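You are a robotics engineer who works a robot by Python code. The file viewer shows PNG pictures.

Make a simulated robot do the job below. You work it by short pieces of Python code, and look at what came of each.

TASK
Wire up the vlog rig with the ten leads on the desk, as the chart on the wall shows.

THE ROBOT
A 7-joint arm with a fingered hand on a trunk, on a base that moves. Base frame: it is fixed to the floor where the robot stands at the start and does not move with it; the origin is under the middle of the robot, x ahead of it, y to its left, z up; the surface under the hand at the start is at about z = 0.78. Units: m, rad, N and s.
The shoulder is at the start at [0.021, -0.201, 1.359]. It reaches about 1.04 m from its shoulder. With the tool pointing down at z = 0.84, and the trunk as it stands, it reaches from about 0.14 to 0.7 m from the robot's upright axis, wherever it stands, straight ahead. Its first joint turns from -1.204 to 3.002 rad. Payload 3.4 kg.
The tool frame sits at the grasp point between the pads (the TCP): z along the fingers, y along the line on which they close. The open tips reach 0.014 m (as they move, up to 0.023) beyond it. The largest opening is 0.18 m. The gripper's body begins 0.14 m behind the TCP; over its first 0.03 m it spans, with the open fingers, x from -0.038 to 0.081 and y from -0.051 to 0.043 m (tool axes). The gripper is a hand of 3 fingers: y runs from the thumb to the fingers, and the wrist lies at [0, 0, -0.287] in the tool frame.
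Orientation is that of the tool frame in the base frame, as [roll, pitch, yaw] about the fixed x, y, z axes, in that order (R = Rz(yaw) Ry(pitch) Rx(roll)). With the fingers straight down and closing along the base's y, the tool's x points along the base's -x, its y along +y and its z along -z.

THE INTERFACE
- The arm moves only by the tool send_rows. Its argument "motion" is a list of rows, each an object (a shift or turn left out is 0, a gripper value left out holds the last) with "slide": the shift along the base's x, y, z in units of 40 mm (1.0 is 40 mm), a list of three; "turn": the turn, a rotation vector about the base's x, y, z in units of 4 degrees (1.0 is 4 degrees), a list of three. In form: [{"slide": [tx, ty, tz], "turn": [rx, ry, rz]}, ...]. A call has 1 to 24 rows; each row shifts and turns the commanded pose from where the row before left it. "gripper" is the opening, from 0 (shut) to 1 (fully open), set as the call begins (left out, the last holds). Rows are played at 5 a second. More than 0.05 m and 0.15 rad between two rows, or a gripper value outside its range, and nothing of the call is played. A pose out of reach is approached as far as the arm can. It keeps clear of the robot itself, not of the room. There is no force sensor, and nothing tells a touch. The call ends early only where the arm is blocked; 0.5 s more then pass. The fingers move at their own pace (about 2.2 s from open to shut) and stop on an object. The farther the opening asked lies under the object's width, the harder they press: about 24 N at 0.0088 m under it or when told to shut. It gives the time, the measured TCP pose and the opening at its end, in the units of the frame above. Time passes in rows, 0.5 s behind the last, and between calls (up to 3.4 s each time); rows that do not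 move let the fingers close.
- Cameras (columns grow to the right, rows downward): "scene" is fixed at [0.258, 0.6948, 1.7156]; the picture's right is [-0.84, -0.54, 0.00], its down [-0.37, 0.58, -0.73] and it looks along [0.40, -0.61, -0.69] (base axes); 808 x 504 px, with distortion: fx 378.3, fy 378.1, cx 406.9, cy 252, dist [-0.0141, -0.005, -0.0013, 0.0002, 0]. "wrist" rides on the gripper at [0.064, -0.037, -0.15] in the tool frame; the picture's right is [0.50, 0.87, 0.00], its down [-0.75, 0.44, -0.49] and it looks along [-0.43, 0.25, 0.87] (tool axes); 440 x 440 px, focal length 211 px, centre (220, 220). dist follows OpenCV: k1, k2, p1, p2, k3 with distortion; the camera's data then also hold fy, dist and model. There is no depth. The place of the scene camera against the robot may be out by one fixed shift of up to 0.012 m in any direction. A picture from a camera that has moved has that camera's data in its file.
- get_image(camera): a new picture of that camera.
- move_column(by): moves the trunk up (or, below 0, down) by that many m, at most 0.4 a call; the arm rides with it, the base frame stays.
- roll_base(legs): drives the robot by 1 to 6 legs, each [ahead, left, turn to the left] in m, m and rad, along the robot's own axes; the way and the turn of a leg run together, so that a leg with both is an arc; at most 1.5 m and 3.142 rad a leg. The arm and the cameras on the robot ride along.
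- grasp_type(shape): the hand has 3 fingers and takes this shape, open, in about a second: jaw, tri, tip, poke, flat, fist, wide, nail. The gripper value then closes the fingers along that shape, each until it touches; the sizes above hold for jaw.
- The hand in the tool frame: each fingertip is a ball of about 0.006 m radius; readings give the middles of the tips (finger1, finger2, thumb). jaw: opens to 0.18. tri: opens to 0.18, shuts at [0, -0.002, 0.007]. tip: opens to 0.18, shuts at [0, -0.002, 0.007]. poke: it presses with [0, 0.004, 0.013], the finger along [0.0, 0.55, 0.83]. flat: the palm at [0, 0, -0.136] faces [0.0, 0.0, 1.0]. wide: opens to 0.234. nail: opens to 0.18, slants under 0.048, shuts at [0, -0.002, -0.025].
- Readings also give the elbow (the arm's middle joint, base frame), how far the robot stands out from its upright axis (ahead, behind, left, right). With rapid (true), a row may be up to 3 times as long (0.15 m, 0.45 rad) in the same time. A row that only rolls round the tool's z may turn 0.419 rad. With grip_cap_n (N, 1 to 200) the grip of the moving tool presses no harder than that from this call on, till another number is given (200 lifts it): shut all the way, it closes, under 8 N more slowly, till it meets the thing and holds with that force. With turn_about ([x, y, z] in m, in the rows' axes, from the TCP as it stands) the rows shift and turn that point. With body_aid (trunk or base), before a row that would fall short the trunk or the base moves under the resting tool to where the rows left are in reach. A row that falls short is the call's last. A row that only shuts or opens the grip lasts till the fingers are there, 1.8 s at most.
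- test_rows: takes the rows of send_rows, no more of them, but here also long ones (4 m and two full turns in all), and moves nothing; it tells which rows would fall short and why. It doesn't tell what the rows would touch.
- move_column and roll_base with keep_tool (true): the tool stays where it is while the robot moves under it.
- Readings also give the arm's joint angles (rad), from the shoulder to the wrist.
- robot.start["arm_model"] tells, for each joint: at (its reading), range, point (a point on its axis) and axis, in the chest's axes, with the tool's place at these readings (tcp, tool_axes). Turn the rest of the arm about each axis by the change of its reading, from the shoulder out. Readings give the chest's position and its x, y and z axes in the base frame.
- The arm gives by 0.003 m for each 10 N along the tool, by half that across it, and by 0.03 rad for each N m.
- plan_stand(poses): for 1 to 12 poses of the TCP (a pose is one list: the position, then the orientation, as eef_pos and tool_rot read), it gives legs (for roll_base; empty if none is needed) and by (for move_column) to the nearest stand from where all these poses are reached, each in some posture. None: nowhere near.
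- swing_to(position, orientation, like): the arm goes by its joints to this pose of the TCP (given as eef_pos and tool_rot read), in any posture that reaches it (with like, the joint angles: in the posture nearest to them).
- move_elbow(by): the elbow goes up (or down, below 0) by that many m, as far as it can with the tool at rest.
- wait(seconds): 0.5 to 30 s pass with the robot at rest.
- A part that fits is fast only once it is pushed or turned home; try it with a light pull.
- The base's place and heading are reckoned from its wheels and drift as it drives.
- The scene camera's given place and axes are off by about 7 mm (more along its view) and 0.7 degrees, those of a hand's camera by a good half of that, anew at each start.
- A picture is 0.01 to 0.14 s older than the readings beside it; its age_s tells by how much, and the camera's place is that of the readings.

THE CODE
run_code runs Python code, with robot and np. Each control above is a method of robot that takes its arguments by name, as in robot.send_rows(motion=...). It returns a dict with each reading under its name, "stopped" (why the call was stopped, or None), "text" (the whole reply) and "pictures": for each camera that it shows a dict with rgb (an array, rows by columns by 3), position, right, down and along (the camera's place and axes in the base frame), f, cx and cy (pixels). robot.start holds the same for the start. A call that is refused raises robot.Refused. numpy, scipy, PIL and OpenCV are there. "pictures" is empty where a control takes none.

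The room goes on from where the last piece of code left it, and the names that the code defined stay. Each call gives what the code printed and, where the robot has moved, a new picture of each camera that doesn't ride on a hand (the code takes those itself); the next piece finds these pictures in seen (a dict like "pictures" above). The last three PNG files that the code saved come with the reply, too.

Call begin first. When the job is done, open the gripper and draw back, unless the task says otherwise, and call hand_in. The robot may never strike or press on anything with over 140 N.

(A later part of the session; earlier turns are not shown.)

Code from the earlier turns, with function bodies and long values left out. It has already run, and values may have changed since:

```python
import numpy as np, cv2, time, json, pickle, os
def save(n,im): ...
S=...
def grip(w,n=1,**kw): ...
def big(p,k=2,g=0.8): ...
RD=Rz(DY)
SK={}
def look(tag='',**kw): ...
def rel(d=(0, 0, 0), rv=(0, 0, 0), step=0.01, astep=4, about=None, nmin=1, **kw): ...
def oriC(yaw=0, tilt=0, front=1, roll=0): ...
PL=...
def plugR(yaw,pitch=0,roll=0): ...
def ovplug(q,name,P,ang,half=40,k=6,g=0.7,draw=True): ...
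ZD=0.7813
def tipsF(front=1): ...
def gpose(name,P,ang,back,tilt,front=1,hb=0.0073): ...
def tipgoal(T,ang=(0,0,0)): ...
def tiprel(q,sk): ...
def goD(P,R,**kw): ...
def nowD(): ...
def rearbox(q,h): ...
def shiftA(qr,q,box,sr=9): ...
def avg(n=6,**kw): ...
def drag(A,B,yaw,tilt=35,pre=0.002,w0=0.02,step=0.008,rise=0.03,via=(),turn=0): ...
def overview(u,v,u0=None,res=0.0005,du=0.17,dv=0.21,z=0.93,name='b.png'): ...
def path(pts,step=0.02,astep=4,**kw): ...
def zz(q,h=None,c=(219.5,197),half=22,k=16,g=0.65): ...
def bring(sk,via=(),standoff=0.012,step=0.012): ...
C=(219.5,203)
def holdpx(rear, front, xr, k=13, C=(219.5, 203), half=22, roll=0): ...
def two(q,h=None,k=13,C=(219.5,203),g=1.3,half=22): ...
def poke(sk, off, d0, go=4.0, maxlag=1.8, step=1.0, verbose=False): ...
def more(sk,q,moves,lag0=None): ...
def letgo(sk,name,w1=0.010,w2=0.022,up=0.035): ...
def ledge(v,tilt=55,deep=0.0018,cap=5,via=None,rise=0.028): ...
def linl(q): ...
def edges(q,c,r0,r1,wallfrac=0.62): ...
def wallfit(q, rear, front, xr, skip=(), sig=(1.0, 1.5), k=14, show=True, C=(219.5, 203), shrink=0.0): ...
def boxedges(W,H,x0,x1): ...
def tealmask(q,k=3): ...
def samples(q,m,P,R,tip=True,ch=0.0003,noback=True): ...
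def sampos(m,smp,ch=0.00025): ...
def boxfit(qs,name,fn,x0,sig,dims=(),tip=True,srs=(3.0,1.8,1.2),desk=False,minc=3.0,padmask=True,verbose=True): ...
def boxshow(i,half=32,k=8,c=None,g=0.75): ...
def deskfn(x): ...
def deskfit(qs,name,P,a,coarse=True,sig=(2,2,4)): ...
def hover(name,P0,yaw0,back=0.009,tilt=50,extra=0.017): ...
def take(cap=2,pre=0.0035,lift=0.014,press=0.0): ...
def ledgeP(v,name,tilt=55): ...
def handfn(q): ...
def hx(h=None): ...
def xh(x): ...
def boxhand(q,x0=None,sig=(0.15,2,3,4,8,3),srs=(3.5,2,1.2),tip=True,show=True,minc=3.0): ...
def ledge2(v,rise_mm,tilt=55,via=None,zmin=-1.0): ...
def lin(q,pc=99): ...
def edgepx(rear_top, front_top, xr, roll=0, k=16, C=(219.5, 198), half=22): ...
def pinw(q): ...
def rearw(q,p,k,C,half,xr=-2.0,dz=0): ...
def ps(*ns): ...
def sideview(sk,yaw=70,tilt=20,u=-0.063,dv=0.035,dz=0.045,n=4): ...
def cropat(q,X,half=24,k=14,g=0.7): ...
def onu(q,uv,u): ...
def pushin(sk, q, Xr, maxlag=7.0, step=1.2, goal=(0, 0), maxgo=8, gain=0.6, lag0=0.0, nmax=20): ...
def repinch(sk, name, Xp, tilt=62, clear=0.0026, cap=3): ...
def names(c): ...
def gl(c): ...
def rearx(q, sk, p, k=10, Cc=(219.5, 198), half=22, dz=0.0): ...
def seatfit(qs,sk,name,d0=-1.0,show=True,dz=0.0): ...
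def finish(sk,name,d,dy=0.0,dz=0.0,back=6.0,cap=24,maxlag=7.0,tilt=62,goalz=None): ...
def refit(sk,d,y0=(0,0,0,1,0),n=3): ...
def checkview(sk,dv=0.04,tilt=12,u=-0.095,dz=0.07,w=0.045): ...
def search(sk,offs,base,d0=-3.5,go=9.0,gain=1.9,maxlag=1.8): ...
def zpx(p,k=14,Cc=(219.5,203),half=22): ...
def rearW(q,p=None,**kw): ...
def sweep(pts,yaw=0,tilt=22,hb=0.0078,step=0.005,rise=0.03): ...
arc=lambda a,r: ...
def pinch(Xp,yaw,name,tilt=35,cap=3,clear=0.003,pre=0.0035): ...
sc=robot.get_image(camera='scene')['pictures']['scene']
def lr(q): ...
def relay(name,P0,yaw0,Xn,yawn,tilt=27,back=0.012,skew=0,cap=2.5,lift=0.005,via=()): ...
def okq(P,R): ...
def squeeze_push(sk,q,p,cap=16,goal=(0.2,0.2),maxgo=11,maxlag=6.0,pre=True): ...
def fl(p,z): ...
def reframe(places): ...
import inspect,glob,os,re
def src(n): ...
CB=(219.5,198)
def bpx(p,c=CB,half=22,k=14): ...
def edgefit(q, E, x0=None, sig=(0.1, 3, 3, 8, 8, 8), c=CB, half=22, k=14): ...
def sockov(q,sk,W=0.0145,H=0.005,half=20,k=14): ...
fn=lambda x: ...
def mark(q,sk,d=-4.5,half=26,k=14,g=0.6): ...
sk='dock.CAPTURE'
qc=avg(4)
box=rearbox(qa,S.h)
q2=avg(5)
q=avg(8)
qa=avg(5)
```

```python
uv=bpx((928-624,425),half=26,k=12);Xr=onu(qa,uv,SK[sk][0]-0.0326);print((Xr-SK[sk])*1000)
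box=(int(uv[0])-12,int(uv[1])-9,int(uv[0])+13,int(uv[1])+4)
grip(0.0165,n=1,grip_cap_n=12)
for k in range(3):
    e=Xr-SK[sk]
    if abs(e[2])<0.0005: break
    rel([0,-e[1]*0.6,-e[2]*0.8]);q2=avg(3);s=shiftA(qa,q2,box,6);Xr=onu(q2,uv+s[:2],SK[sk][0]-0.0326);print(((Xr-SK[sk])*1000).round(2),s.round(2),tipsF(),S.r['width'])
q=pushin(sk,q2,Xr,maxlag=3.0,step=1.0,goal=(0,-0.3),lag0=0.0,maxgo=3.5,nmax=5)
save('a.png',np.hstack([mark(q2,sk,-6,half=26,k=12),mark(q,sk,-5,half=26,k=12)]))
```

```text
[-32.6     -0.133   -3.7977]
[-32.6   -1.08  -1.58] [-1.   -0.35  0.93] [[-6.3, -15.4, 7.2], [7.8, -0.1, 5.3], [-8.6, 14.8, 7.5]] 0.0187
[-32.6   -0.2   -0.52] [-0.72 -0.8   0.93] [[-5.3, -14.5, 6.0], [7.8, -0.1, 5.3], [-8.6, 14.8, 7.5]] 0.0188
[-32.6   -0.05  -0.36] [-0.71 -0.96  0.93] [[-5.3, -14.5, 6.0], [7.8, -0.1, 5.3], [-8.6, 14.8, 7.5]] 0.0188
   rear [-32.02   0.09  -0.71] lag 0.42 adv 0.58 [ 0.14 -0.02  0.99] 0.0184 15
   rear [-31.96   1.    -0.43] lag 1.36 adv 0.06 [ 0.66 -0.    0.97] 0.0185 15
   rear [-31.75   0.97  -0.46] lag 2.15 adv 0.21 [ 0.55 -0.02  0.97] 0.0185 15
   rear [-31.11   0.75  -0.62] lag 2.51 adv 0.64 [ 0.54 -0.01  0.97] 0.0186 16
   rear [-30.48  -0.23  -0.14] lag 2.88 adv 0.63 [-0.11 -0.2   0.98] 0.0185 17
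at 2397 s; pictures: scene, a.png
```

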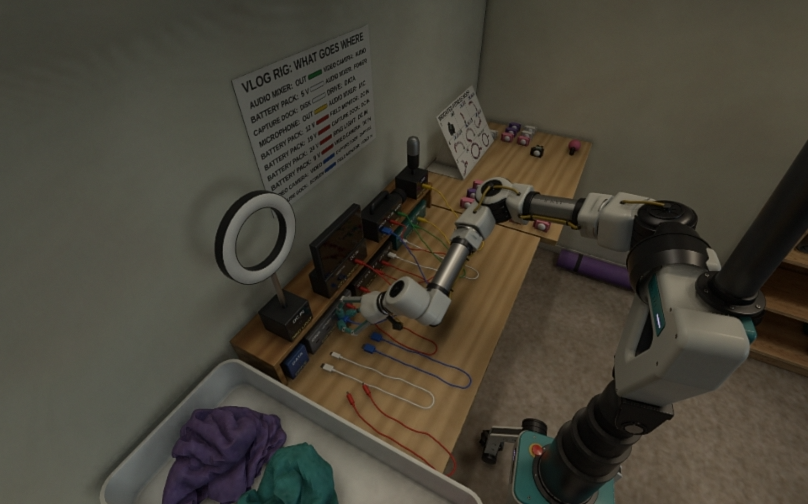

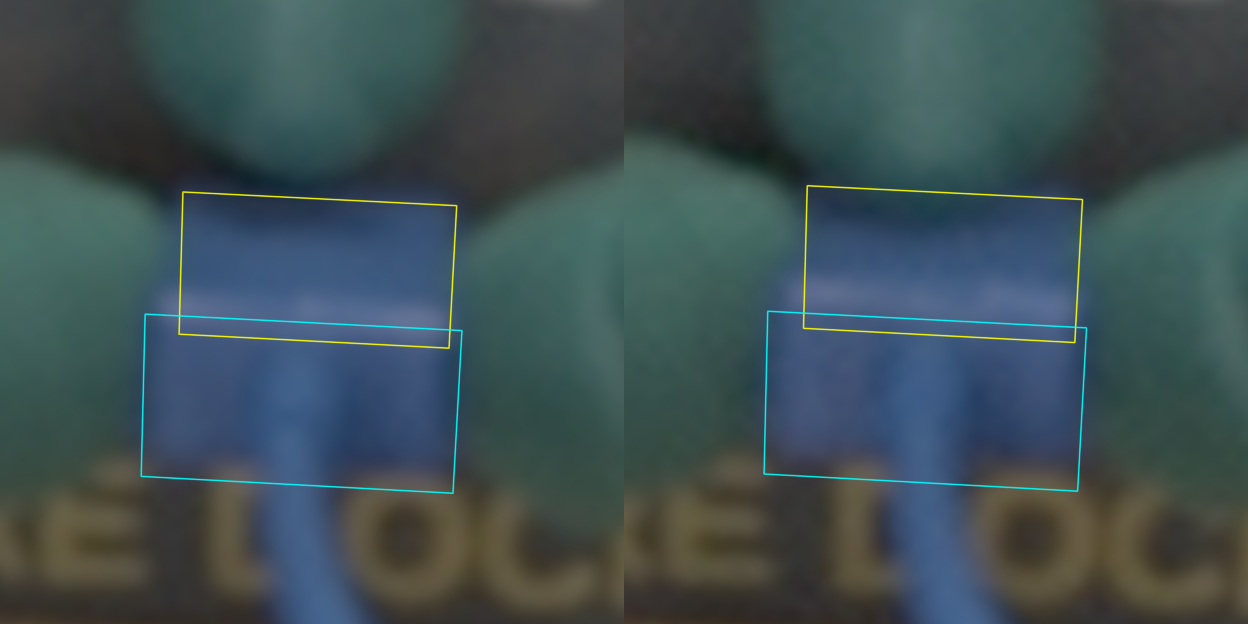

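```python
grip(0.0155,n=1,grip_cap_n=24);q2=avg(3);print(tipsF(),S.r['width'],shiftA(q,q2,box,5).round(2))
Xr=S.Xr.copy();Xr[2]=SK[sk][2]+0.0012
q=pushin(sk,q2,Xr,maxlag=6.0,step=1.0,goal=(0,0),lag0=S.lag,maxgo=6.5,nmax=8)
print(tipsF())
save('a.png',np.hstack([mark(q2,sk,-5,half=26,k=12),mark(q,sk,0,half=26,k=12)]))
```

```text
[[-5.1, -13.9, 7.5], [-0.7, -0.5, 3.0], [-7.3, 13.0, 5.8]] 0.0185 [ 1.08 -0.02  0.94]
   rear [-30.27  -0.43   0.4 ] lag 3.67 adv 0.21 [-0.18 -0.35  0.98] 0.019 16
   rear [-29.81  -0.45  -0.49] lag 4.21 adv 0.46 [-0.19 -0.75  0.98] 0.0192 16
   rear [-29.76  -0.45  -0.74] lag 5.16 adv 0.05 [-0.26 -0.86  0.98] 0.0191 16
   rear [-29.17  -0.18  -0.32] lag 5.57 adv 0.58 [-0.41 -1.03  0.98] 0.0186 16
   rear [-28.55  -0.2    0.53] lag 5.95 adv 0.62 [-0.45 -0.93  0.96] 0.0187 18
   rear [-26.17  -0.66  -0.41] lag 4.57 adv 2.38 [-0.66 -0.85  0.97] 0.0189 16
   SNAP
[[-5.1, -13.9, 7.5], [-0.4, 0.6, 1.9], [-7.7, 14.5, 6.9]]
at 2401 s; pictures: scene, a.png
```

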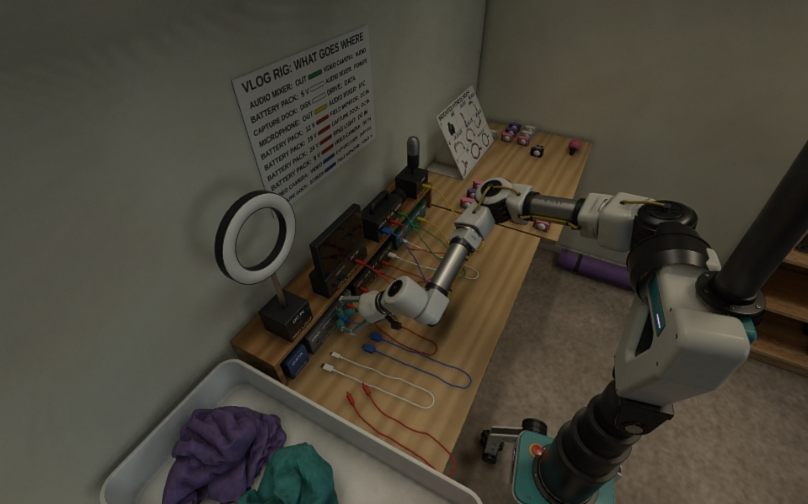

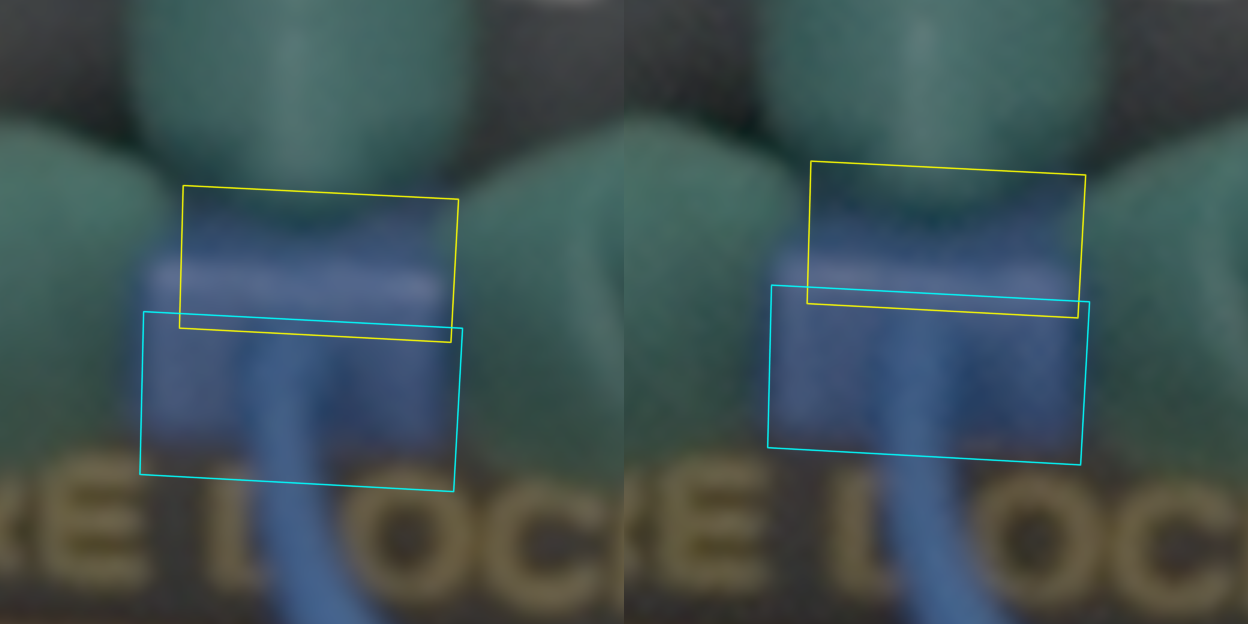

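```python
q=pushin(sk,q,S.Xr+[0,0.0008,0.0008],maxlag=5.9,step=1.0,goal=(0,0),lag0=S.lag,maxgo=3,nmax=3)
letgo(sk,'blue',w1=0.008,w2=0.014)
qk=checkview(sk,dv=0.035)
y=seatfit([qk],sk,'blue')
save('a.png',np.hstack([mark(qk,sk,0,half=30,k=12),cv2.resize(np.ascontiguousarray(big(qk,2)[::-1,::-1]),(720,720))]))
```

```text
rear [-25.04   0.12   0.39] lag 4.44 adv 1.13 [-0.18 -0.24  0.97] 0.0188 16
   rear [-24.77   0.12   0.18] lag 5.17 adv 0.28 [-0.39 -0.57  0.95] 0.0188 16
   rear [-24.3    0.09  -0.06] lag 5.70 adv 0.46 [-0.72 -0.27  0.96] 0.0209 15
 boxfit [-0.18 -0.34 -1.23  1.95] {} sd [0.25 0.2  0.77 0.98] n 102 med 0.62
at 2412 s; pictures: scene, b.png, a.png
```

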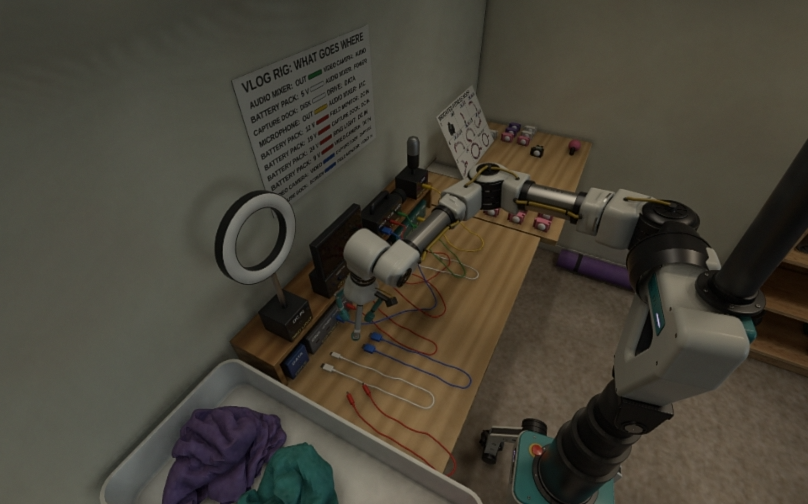

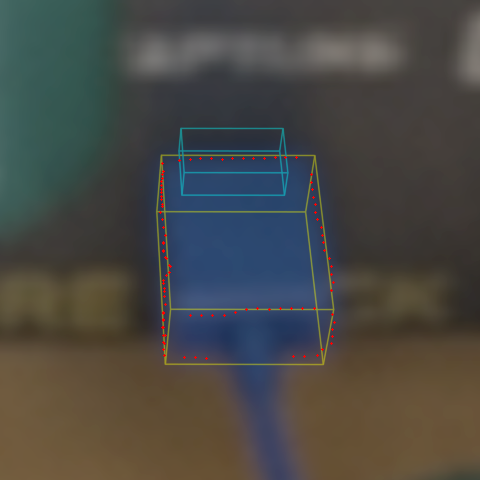

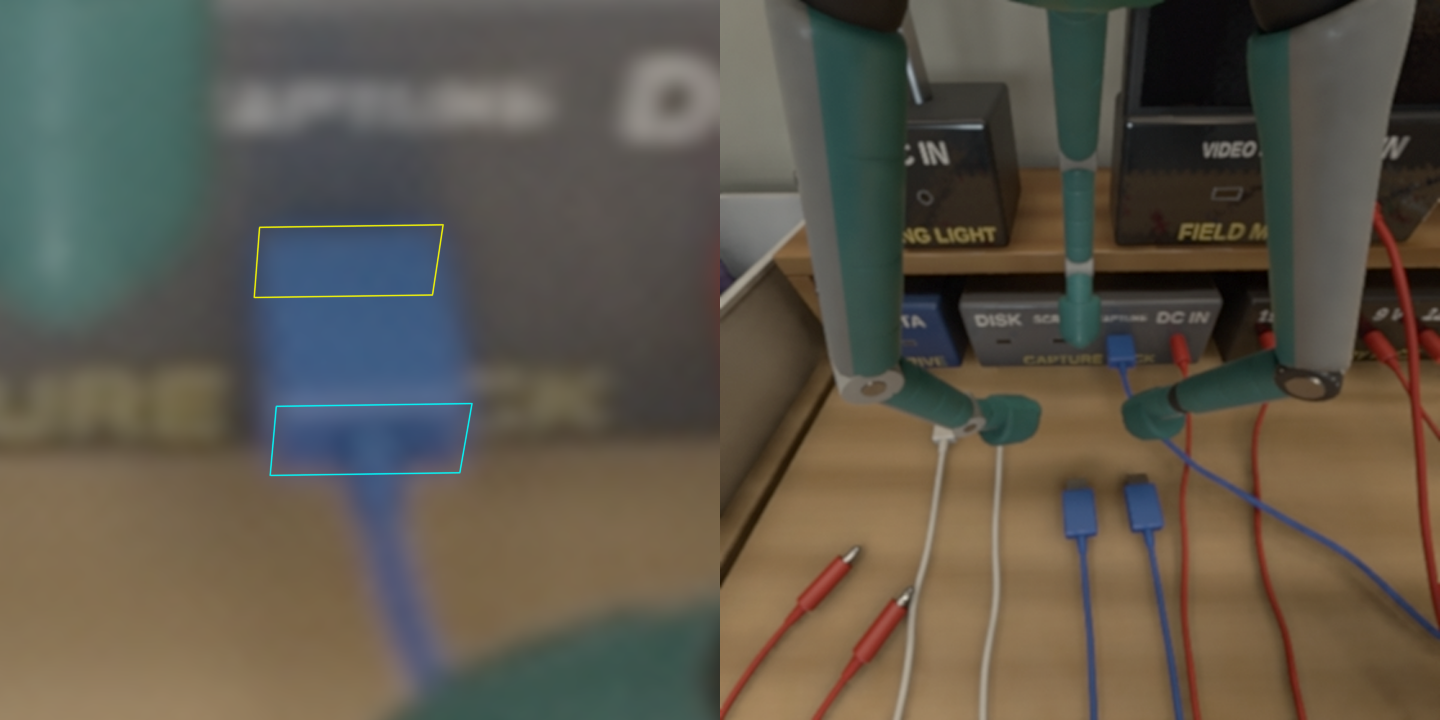

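```python
rel([-0.04,0,0.04])
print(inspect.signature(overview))
overview(0.60,0.27,z=0.95)
q=look();save('a.png',np.ascontiguousarray(big(q,2)[::-1,::-1]));print(nowD()[0],S.r['elbow'])
```

```text
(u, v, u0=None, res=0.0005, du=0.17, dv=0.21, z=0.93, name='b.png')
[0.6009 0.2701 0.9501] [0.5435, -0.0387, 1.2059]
at 2417 s; pictures: scene, b.png, a.png
```

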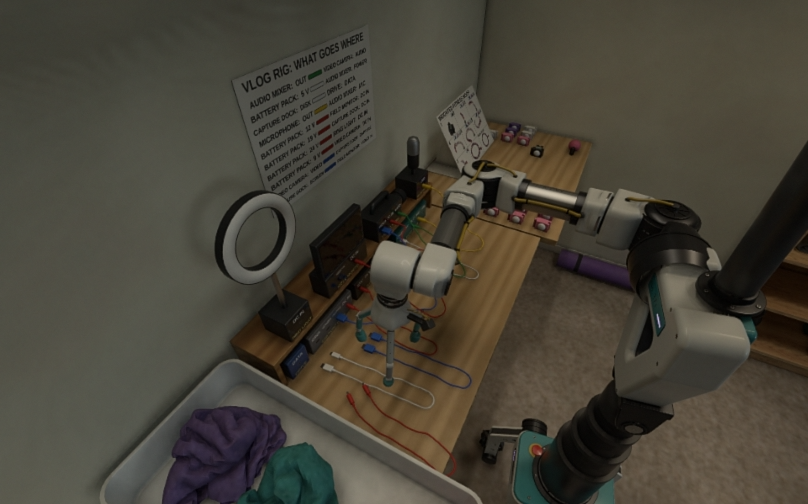

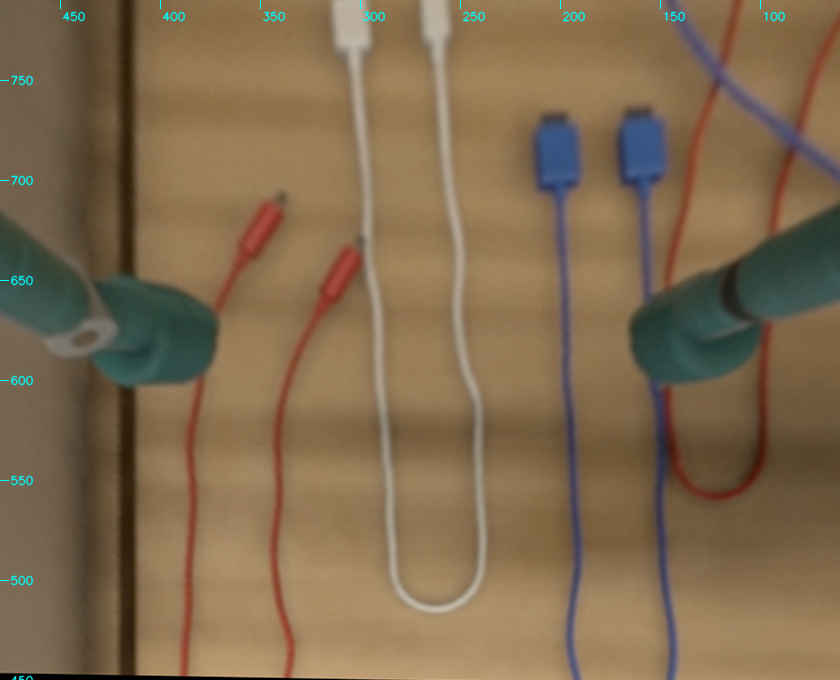

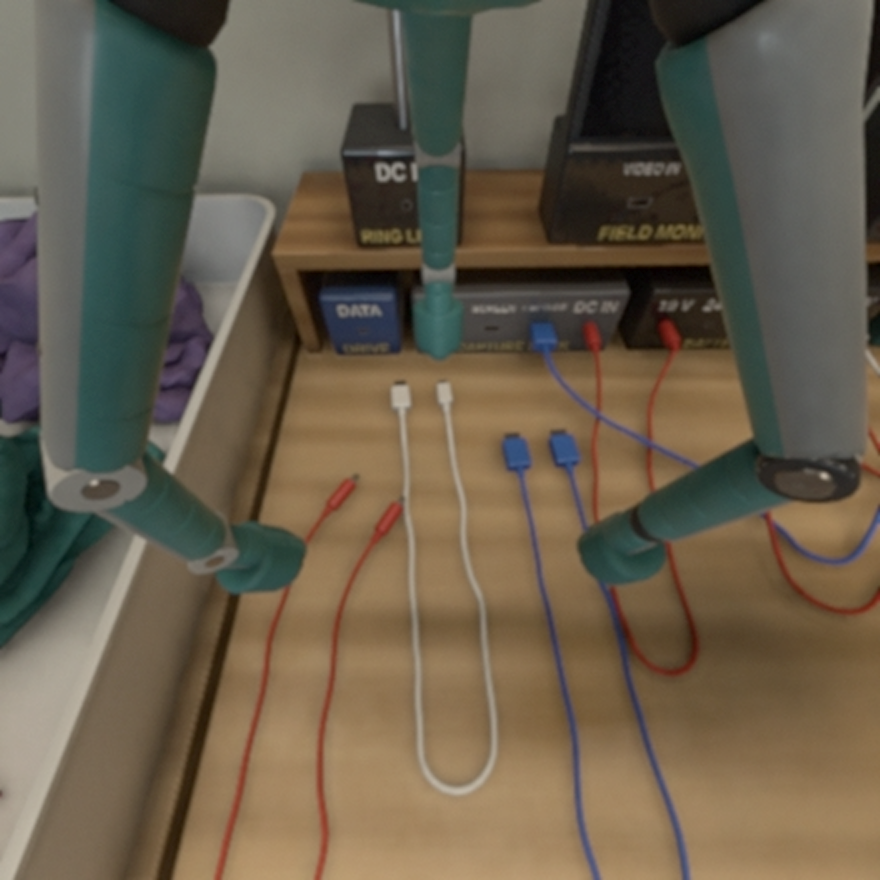

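```python
ps('drag')
def rayD(q,uv):
    d=q['along']+q['right']*(uv[0]-q['cx'])/q['f']+q['down']*(uv[1]-q['cy'])/q['f'];return RD.T@np.array(q['position']),RD.T@d
sc=seen['scene']
for z in (0.90,0.93,0.96,0.99):
    out=[]
    for p in ((268,230),(140,565),(20,870)):
        o,d=rayD(q,(439.5-p[0]/2,439.5-p[1]/2));out.append((o+d*(z-o[2])/d[2]).round(3)[:2].tolist())
    for p in ((260,372),(400,450),(470,490)):
        o,d=rayD(sc,p);out.append((o+d*(z-o[2])/d[2]).round(3)[:2].tolist())
    print(z,out)
for yw in (0,-8,-15):
    print(okq(*gpose('red',np.array([0.61,0.335,ZD+0.0055]),(yw,0,0),0.009,48)))
```

```text
Traceback (most recent call last):
  File "code373", line 1, in <module>
    ps('drag')
    ~~^^^^^^^^
  File "code189", line 10, in ps
    for n in ns: print(src.get(n,'## '+n+' not in files'))
                       ^^^^^^^
AttributeError: 'function' object has no attribute 'get'
at 2417 s; pictures: none, as the robot has not moved
```

```python
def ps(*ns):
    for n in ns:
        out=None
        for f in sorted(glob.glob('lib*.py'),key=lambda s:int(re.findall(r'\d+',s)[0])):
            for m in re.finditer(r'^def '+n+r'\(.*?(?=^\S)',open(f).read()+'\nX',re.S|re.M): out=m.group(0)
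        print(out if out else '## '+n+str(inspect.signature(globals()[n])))
print(sorted(glob.glob('*')))
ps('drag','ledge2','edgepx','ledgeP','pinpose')
def rayD(q,uv):
    d=np.array(q['along'])+np.array(q['right'])*(uv[0]-q['cx'])/q['f']+np.array(q['down'])*(uv[1]-q['cy'])/q['f'];return RD.T@np.array(q['position']),RD.T@d
sc=seen['scene']
for z in (0.90,0.93,0.96,0.99):
    out=[]
    for p in ((268,230),(140,565),(20,870)):
        o,d=rayD(q,(439.5-p[0]/2,439.5-p[1]/2));out.append((o+d*(z-o[2])/d[2]).round(3)[:2].tolist())
    for p in ((260,372),(400,450),(470,490)):
        o,d=rayD(sc,p);out.append((o+d*(z-o[2])/d[2]).round(3)[:2].tolist())
    print(z,out)
for yw in (0,-8,-15):
    print(okq(*gpose('red',np.array([0.61,0.335,ZD+0.0055]),(yw,0,0),0.009,48)))
```

```text
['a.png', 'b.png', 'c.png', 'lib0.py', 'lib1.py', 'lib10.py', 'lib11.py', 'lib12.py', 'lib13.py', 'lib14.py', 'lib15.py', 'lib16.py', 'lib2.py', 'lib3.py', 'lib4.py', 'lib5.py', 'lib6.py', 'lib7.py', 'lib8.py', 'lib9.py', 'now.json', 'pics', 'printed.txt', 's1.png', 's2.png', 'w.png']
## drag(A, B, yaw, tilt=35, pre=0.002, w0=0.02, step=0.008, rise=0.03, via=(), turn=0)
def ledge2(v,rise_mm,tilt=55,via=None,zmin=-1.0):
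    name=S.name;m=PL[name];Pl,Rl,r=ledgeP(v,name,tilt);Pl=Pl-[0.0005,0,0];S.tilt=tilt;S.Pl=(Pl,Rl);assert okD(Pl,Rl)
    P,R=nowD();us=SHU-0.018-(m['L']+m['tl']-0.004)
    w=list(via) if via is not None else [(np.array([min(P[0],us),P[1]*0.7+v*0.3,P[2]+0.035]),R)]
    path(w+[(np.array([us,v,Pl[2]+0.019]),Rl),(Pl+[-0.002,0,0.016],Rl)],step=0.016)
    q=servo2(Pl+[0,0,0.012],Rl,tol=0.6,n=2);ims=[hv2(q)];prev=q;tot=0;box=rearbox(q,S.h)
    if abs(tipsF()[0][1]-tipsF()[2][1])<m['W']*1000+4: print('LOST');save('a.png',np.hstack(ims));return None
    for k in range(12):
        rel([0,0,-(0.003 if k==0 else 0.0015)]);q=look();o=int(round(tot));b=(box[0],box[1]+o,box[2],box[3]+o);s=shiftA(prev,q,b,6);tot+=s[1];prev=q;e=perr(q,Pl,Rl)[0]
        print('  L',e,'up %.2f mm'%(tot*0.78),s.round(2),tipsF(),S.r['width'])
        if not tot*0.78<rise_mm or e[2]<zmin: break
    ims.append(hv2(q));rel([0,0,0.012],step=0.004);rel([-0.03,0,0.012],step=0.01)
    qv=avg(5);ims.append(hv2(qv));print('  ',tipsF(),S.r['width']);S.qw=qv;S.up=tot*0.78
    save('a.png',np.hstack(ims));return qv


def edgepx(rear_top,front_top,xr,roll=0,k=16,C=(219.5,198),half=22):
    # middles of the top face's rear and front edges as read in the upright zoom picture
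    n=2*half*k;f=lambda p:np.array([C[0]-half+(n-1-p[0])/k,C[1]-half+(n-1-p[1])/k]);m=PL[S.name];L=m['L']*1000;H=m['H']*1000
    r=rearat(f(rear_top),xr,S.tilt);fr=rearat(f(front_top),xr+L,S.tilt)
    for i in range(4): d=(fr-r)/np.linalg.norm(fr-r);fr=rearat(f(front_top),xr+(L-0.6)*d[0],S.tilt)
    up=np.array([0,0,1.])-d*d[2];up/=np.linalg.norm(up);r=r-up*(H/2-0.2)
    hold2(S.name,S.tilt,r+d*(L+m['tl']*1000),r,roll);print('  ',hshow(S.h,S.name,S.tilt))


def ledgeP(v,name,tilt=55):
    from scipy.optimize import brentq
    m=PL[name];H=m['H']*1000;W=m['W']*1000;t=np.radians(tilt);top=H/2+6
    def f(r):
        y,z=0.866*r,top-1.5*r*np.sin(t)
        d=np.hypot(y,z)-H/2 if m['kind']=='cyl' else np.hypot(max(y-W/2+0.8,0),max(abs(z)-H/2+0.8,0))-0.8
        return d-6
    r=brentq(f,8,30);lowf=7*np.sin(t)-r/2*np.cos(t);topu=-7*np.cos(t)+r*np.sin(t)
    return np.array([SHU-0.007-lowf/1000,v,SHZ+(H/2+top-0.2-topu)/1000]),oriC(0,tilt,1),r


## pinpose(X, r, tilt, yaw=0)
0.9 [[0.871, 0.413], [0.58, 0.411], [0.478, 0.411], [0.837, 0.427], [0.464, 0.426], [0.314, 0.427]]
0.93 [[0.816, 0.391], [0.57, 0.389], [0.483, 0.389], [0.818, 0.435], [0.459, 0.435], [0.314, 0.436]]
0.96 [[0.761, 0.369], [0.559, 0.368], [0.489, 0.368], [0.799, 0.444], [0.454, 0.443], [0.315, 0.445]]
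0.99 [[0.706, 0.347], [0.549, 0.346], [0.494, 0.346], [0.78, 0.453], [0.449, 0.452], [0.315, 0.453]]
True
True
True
at 2417 s; pictures: scene
```

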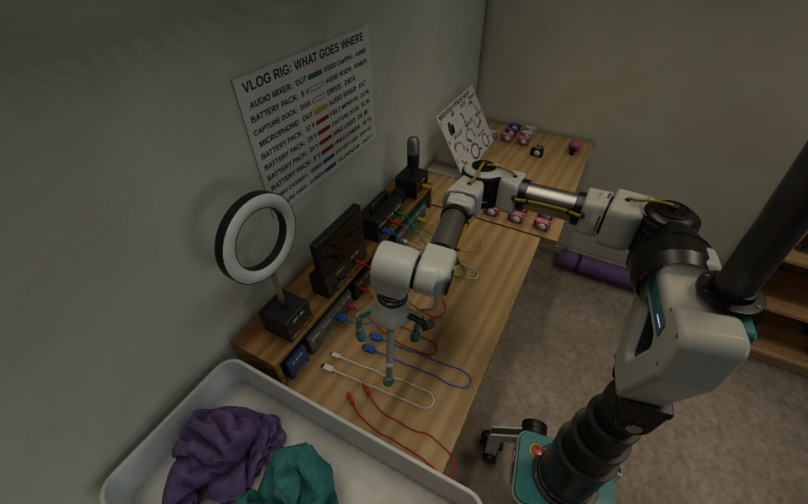

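```python
grip(0.02,n=2)
r=drag((0.565,0.341),(0.518,0.343),0,step=0.004)
overview(0.56,0.28,z=0.92)
```

```text
pressed [-0.8 -0.2 -0.2] [[-1.7, -5.5, 6.5], [6.1, -0.2, 6.8], [-1.0, 2.2, 6.6]]
 end z 0.3
at 2435 s; pictures: scene, b.png
```

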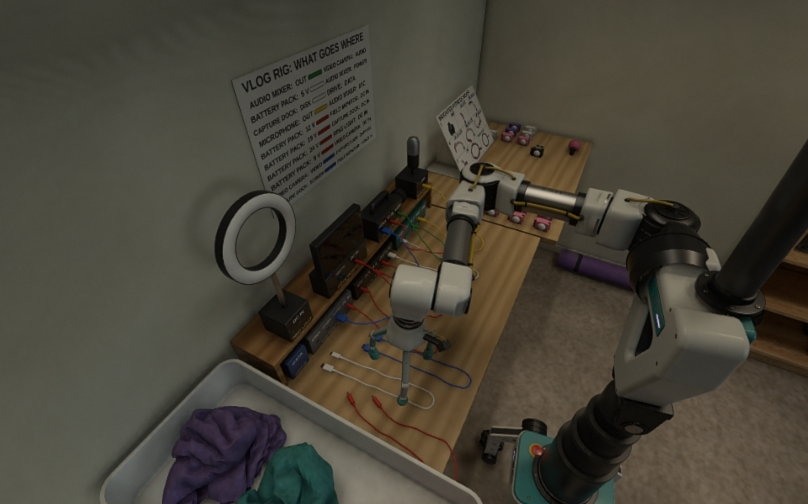

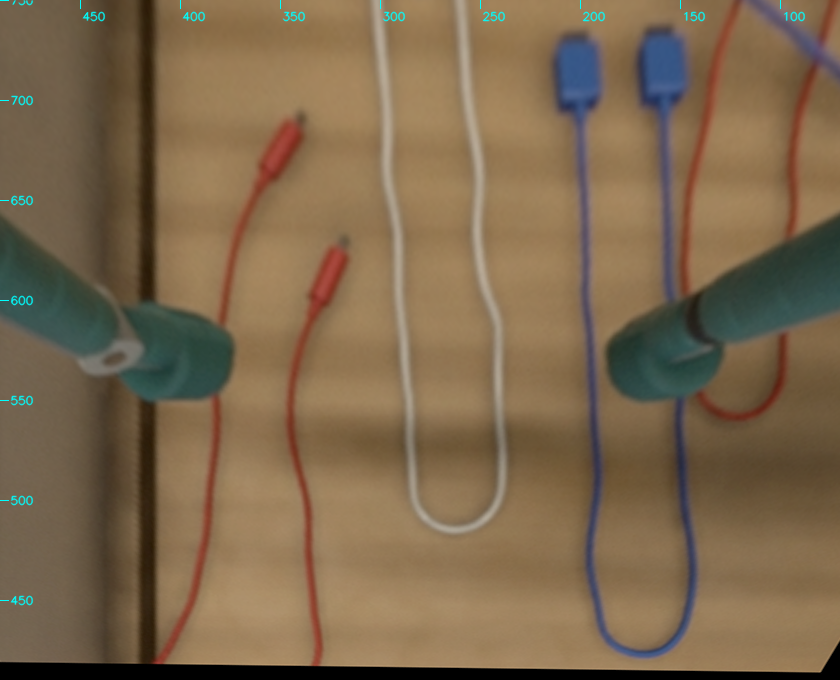

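```python
code='''
def hover2(name,P0,yaw0,hyaw,back=0.009,tilt=48,extra=0.014):
    # as hover, but the hand keeps the heading hyaw
    m=PL[name];P=np.array([P0[0],P0[1],ZD+m['H']/2]);a=np.array([yaw0,0,0.]);S.name=name;S.tilt=tilt;S.front=1;S.back=back;ah=np.array([hyaw,0,0.])
    sh=lambda P,a:P+(plugR(*ah)[:,0]-plugR(*a)[:,0])*(m['L']-back)
    grip(m['W']+extra,n=2,grip_cap_n=5)
    Pg,Rg=gpose(name,sh(P,a),ah,back,tilt);P1=Pg+[0,0,0.07];P1[0]=min(P1[0],0.775)
    goD(P1,oriC(hyaw,35,1));q1=look();P,a=deskfit([q1],name,P,a)
    Pg,Rg=gpose(name,sh(P,a),ah,back,tilt);P2=Pg+[0,0,0.028];P2[0]=min(P2[0],0.797);goD(P2,Rg);q2=look()
    P,a=deskfit([q1,q2],name,P,a,False);S.plug=(sh(P,a),ah);S.hq=[q1,q2];print(' plug',(P*1000).round(1),a.round(1))
    im=np.vstack([ovplug(q1,name,P,a,40,5)[::-1,::-1],ovplug(q2,name,P,a,40,5)[::-1,::-1]])
    save('a.png',np.hstack([im,cv2.resize(np.ascontiguousarray(big(q2,2)[::-1,::-1]),(800,800))]))
    return q1,q2
'''
open('lib17.py','w').write(code);exec(code)
q1,q2=hover2('red',(0.621,0.321),-23,-11)
```

```text
plug [622.5 320.  786.8] [-23.4   0.    0. ]
at 2440 s; pictures: scene, a.png
```

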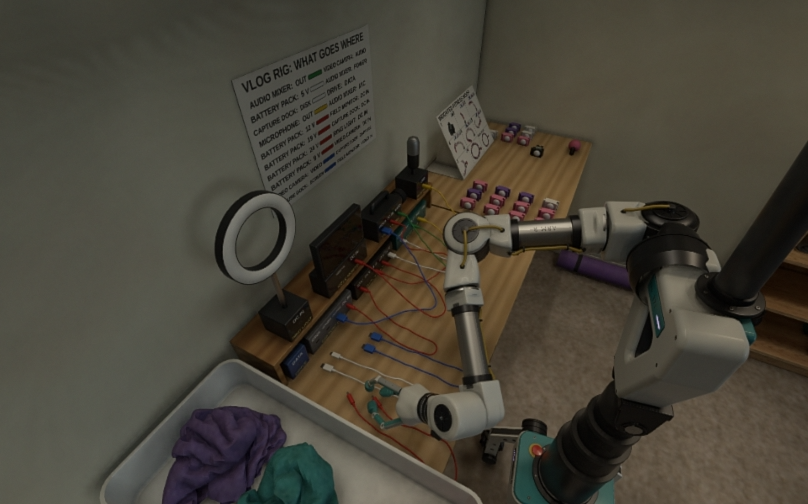

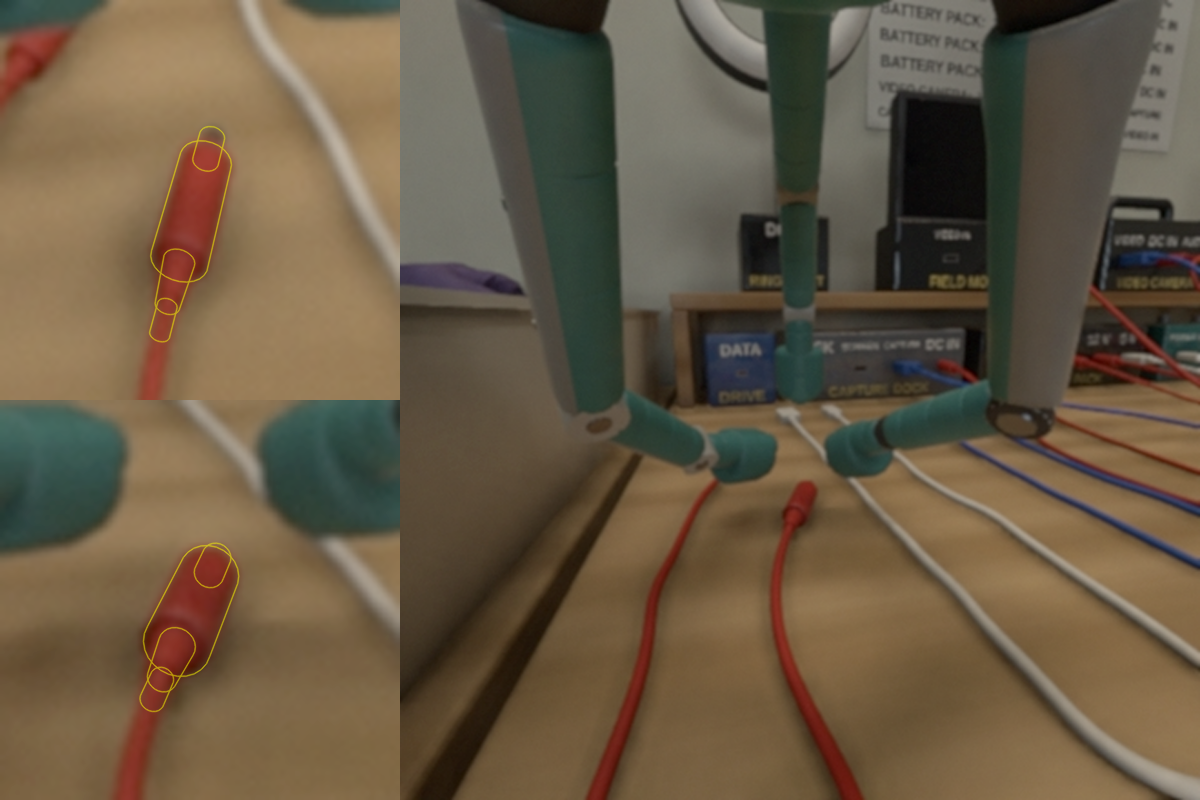

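```python
qd=take(cap=2,pre=0.004)
save('a.png',np.ascontiguousarray(big(qd,2)[::-1,::-1]))
```

```text
shut [-0.7 -0.1 -1.4] 0.0147 [[-6.1, -12.3, 7.1], [8.7, -0.2, 6.4], [-6.1, 9.9, 5.8]]
 lifted [-1.9 -0.8 11.4] 0.0147 [[-7.1, -10.2, 7.3], [8.7, -0.2, 6.4], [-6.2, 11.3, 5.1]]
 on desk tip [ 26.9   -4.85 -10.02] rear [-7.52  1.51 -9.97] ang [-10.47  -0.08  -0.2 ] [-1.  -3.3  0. ]
 shift [-1.31 -1.15  0.89]
at 2447 s; pictures: scene, b.png, a.png
```

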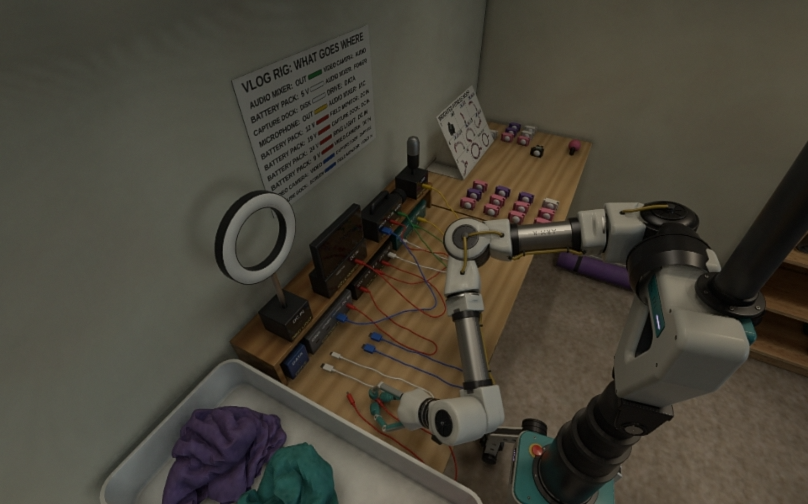

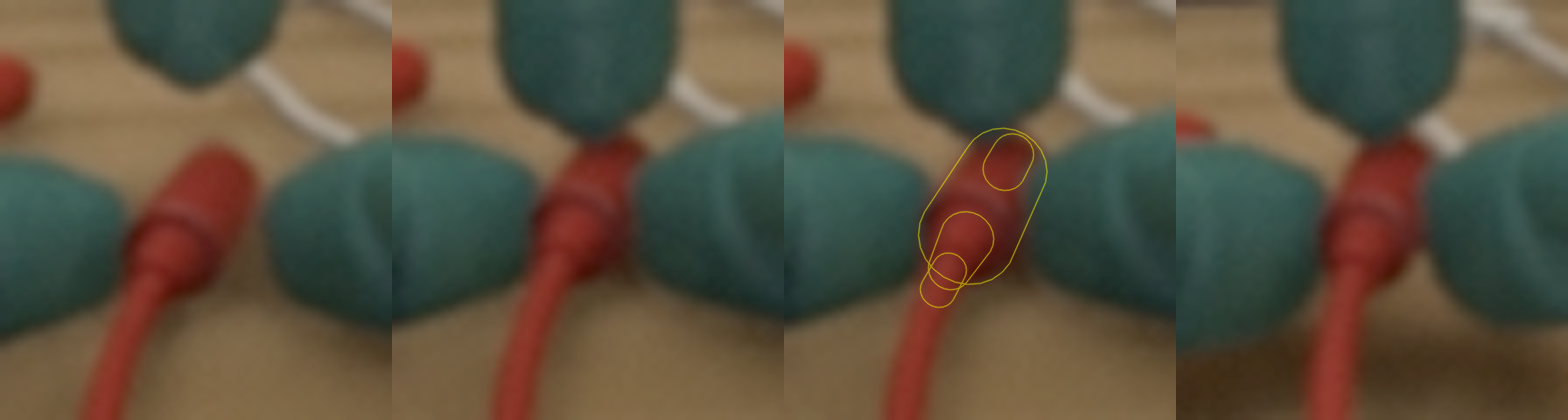

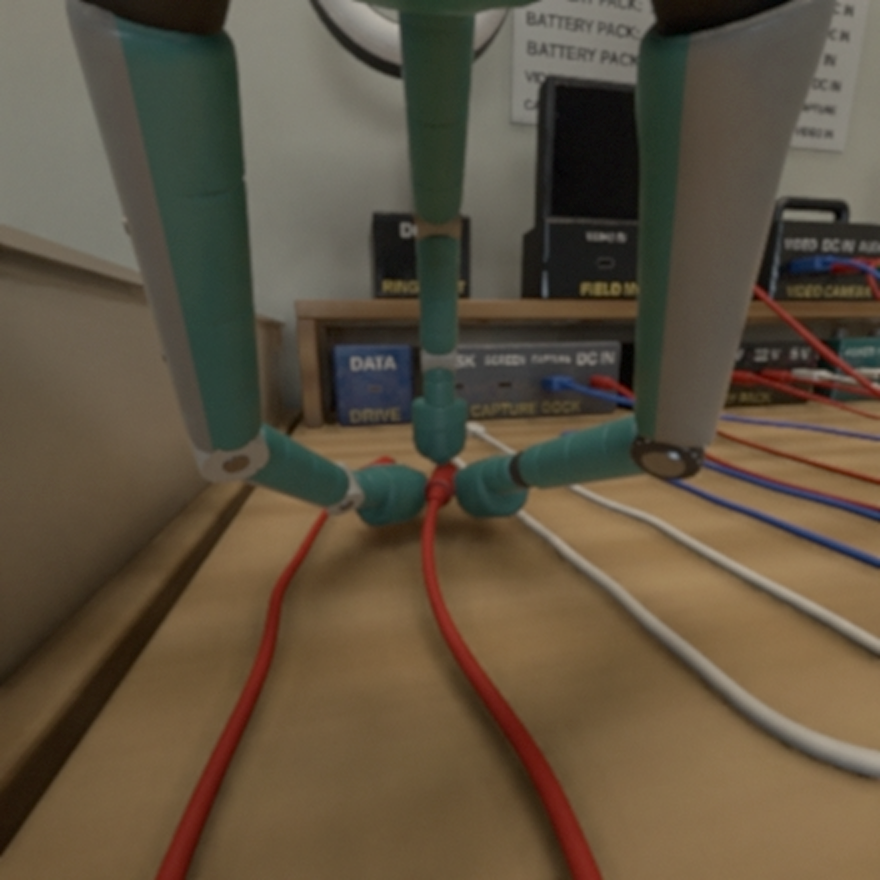

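```python
path([(np.array([0.63,0.31,0.825]),oriC(-11,48,1)),(np.array([0.67,0.27,0.835]),oriC(-12,48,1)),(np.array([0.72,0.19,0.84]),oriC(-12,48,1))],step=0.008)
q=avg(3);print(tipsF(),S.r['width']);im1=zz(q,None,c=C,k=10)
if abs(tipsF()[0][1]-tipsF()[2][1])>17:
    path([(np.array([0.765,0.10,0.845]),oriC(-12,48,1))],step=0.008)
q=avg(3);print(tipsF(),S.r['width'])
save('a.png',np.hstack([im1,zz(q,None,c=C,k=10),cv2.resize(np.ascontiguousarray(big(q,2)[::-1,::-1]),(440,440))]))
```

```text
[[-5.9, -11.5, 8.1], [8.7, -0.2, 6.4], [-6.2, 11.3, 5.1]] 0.0147
[[-5.9, -11.5, 8.1], [8.7, -0.2, 6.4], [-6.1, 10.2, 6.8]] 0.0131
at 2456 s; pictures: scene, a.png
```

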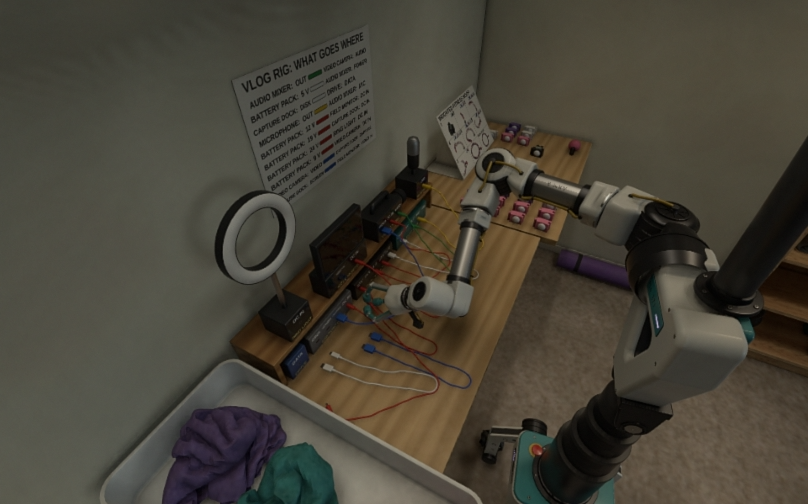

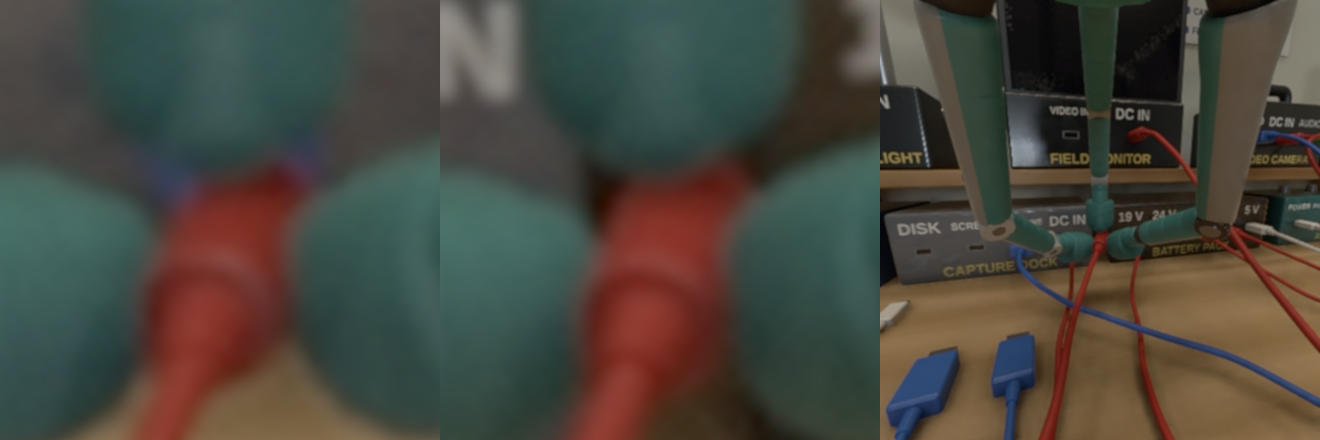

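```python
qv=ledge(0.203,deep=0.0013,cap=4,via=[(np.array([0.768,0.13,0.875]),oriC(-6,50,1)),(np.array([0.775,0.18,0.915]),oriC(0,53,1))])
```

```text
L [0.13 0.16 8.47] [[-4.8, -11.2, 7.3], [8.7, -0.2, 6.4], [-6.1, 10.2, 6.8]] 0.0126 21
  L [1.   0.38 2.16] [[-4.8, -11.2, 7.3], [8.9, -0.2, 6.4], [-5.2, 9.7, 6.7]] 0.0135 20
  L [ 1.33  0.26 -0.77] [[-5.3, -12.8, 6.8], [12.2, 0.6, 5.6], [-6.7, 10.9, 6.4]] 0.0161 18
  L [ 1.32  0.13 -1.11] [[-4.2, -10.1, 7.0], [12.8, 0.4, 7.7], [-5.7, 9.4, 6.8]] 0.0119 19
   [[-4.2, -10.1, 7.0], [12.8, 0.4, 7.7], [-5.7, 9.4, 6.8]] 0.012
at 2466 s; pictures: scene, a.png, b.png
```

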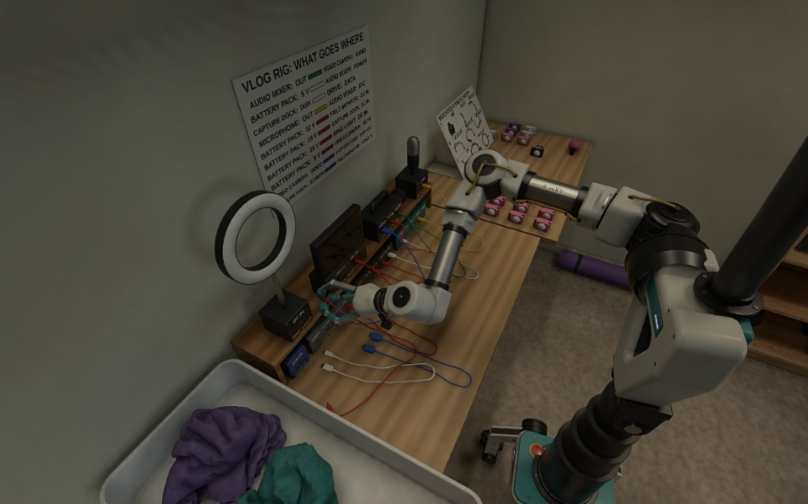

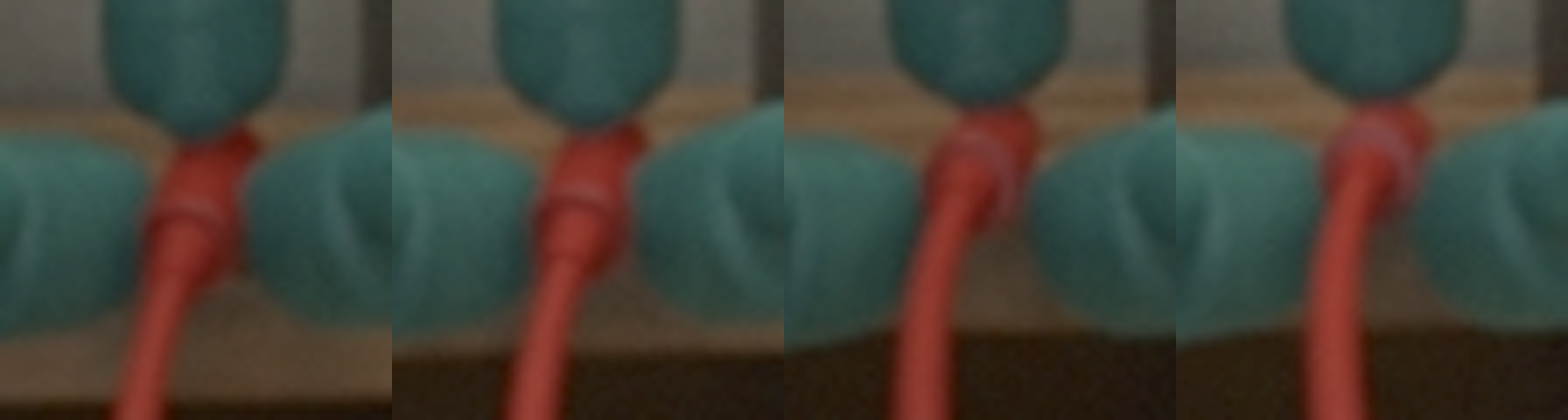

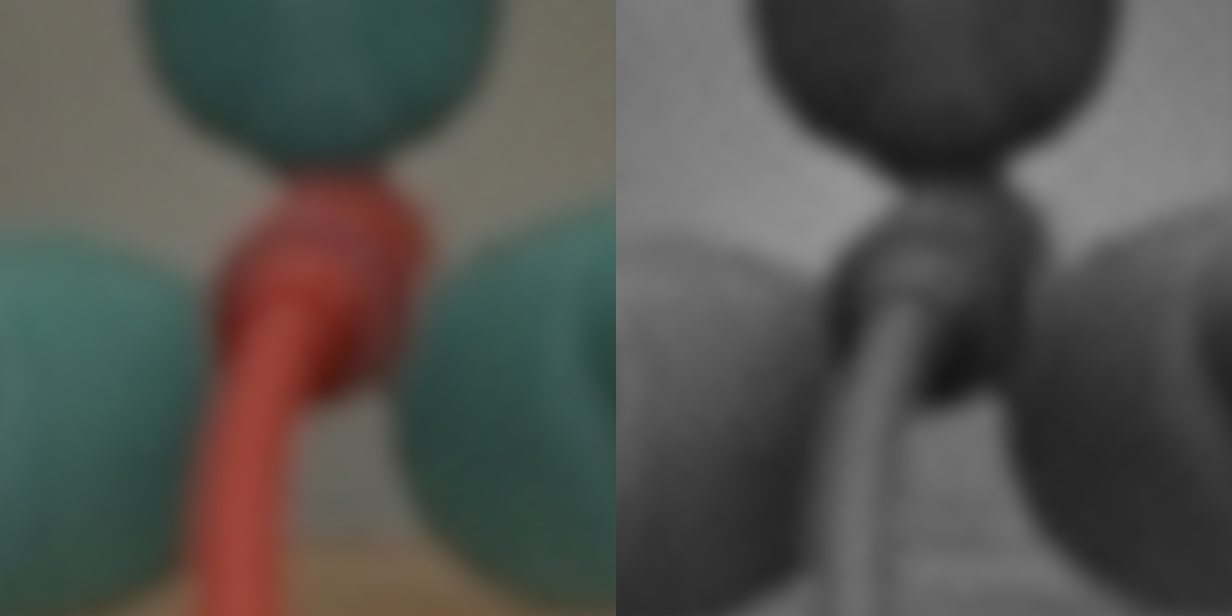

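```python
wallfit(qv,(308,312),(349,255),-6.5)
sk='bat.24';qw=qv;S.ang=(0,0,0)
Pg,Rg=tipgoal(SK[sk]+[-0.012,0,0]);print(Pg)
R2_=oriC(0,56,1)
via=[(np.array([0.775,0.19,0.93]),oriC(0,60,1)),(np.array([0.765,0.13,0.875]),R2_),(np.array([0.765,0.06,0.853]),R2_),(np.array([0.78,-0.012,0.845]),R2_),(np.array([0.765,0.0,0.835]),R2_)]
print([okq(*w) for w in via])
qv=bring(sk,via,step=0.016)
print(shiftA(qw,qv,rearbox(qw,S.h),7).round(2))
save('a.png',np.hstack([cv2.resize(np.ascontiguousarray(big(qv,2)[::-1,::-1]),(616,616)),zz(qv,S.h,c=C,k=14)]))
save('c.png',two(qv,k=14))
```

```text
wallfit rear [299. 317.] front [353. 255.] n 31 in 28 sd [0.16 0.1  0.1  0.17]
   tip [28.03 -4.29 -1.38] rear [-6.5   0.44 -4.64] ang [-7.8   5.34 -0.  ]
[0.7982 0.0011 0.8207]
[True, True, True, True, True]
  at [array([-13.87,   0.03,   0.82]), array([ 0.  ,  0.06, -0.12])] [[-4.2, -10.1, 7.0], [11.1, -0.4, 6.5], [-5.7, 9.4, 6.8]] 0.0114
[nan nan nan]
at 2472 s; pictures: scene, b.png, a.png, c.png
```

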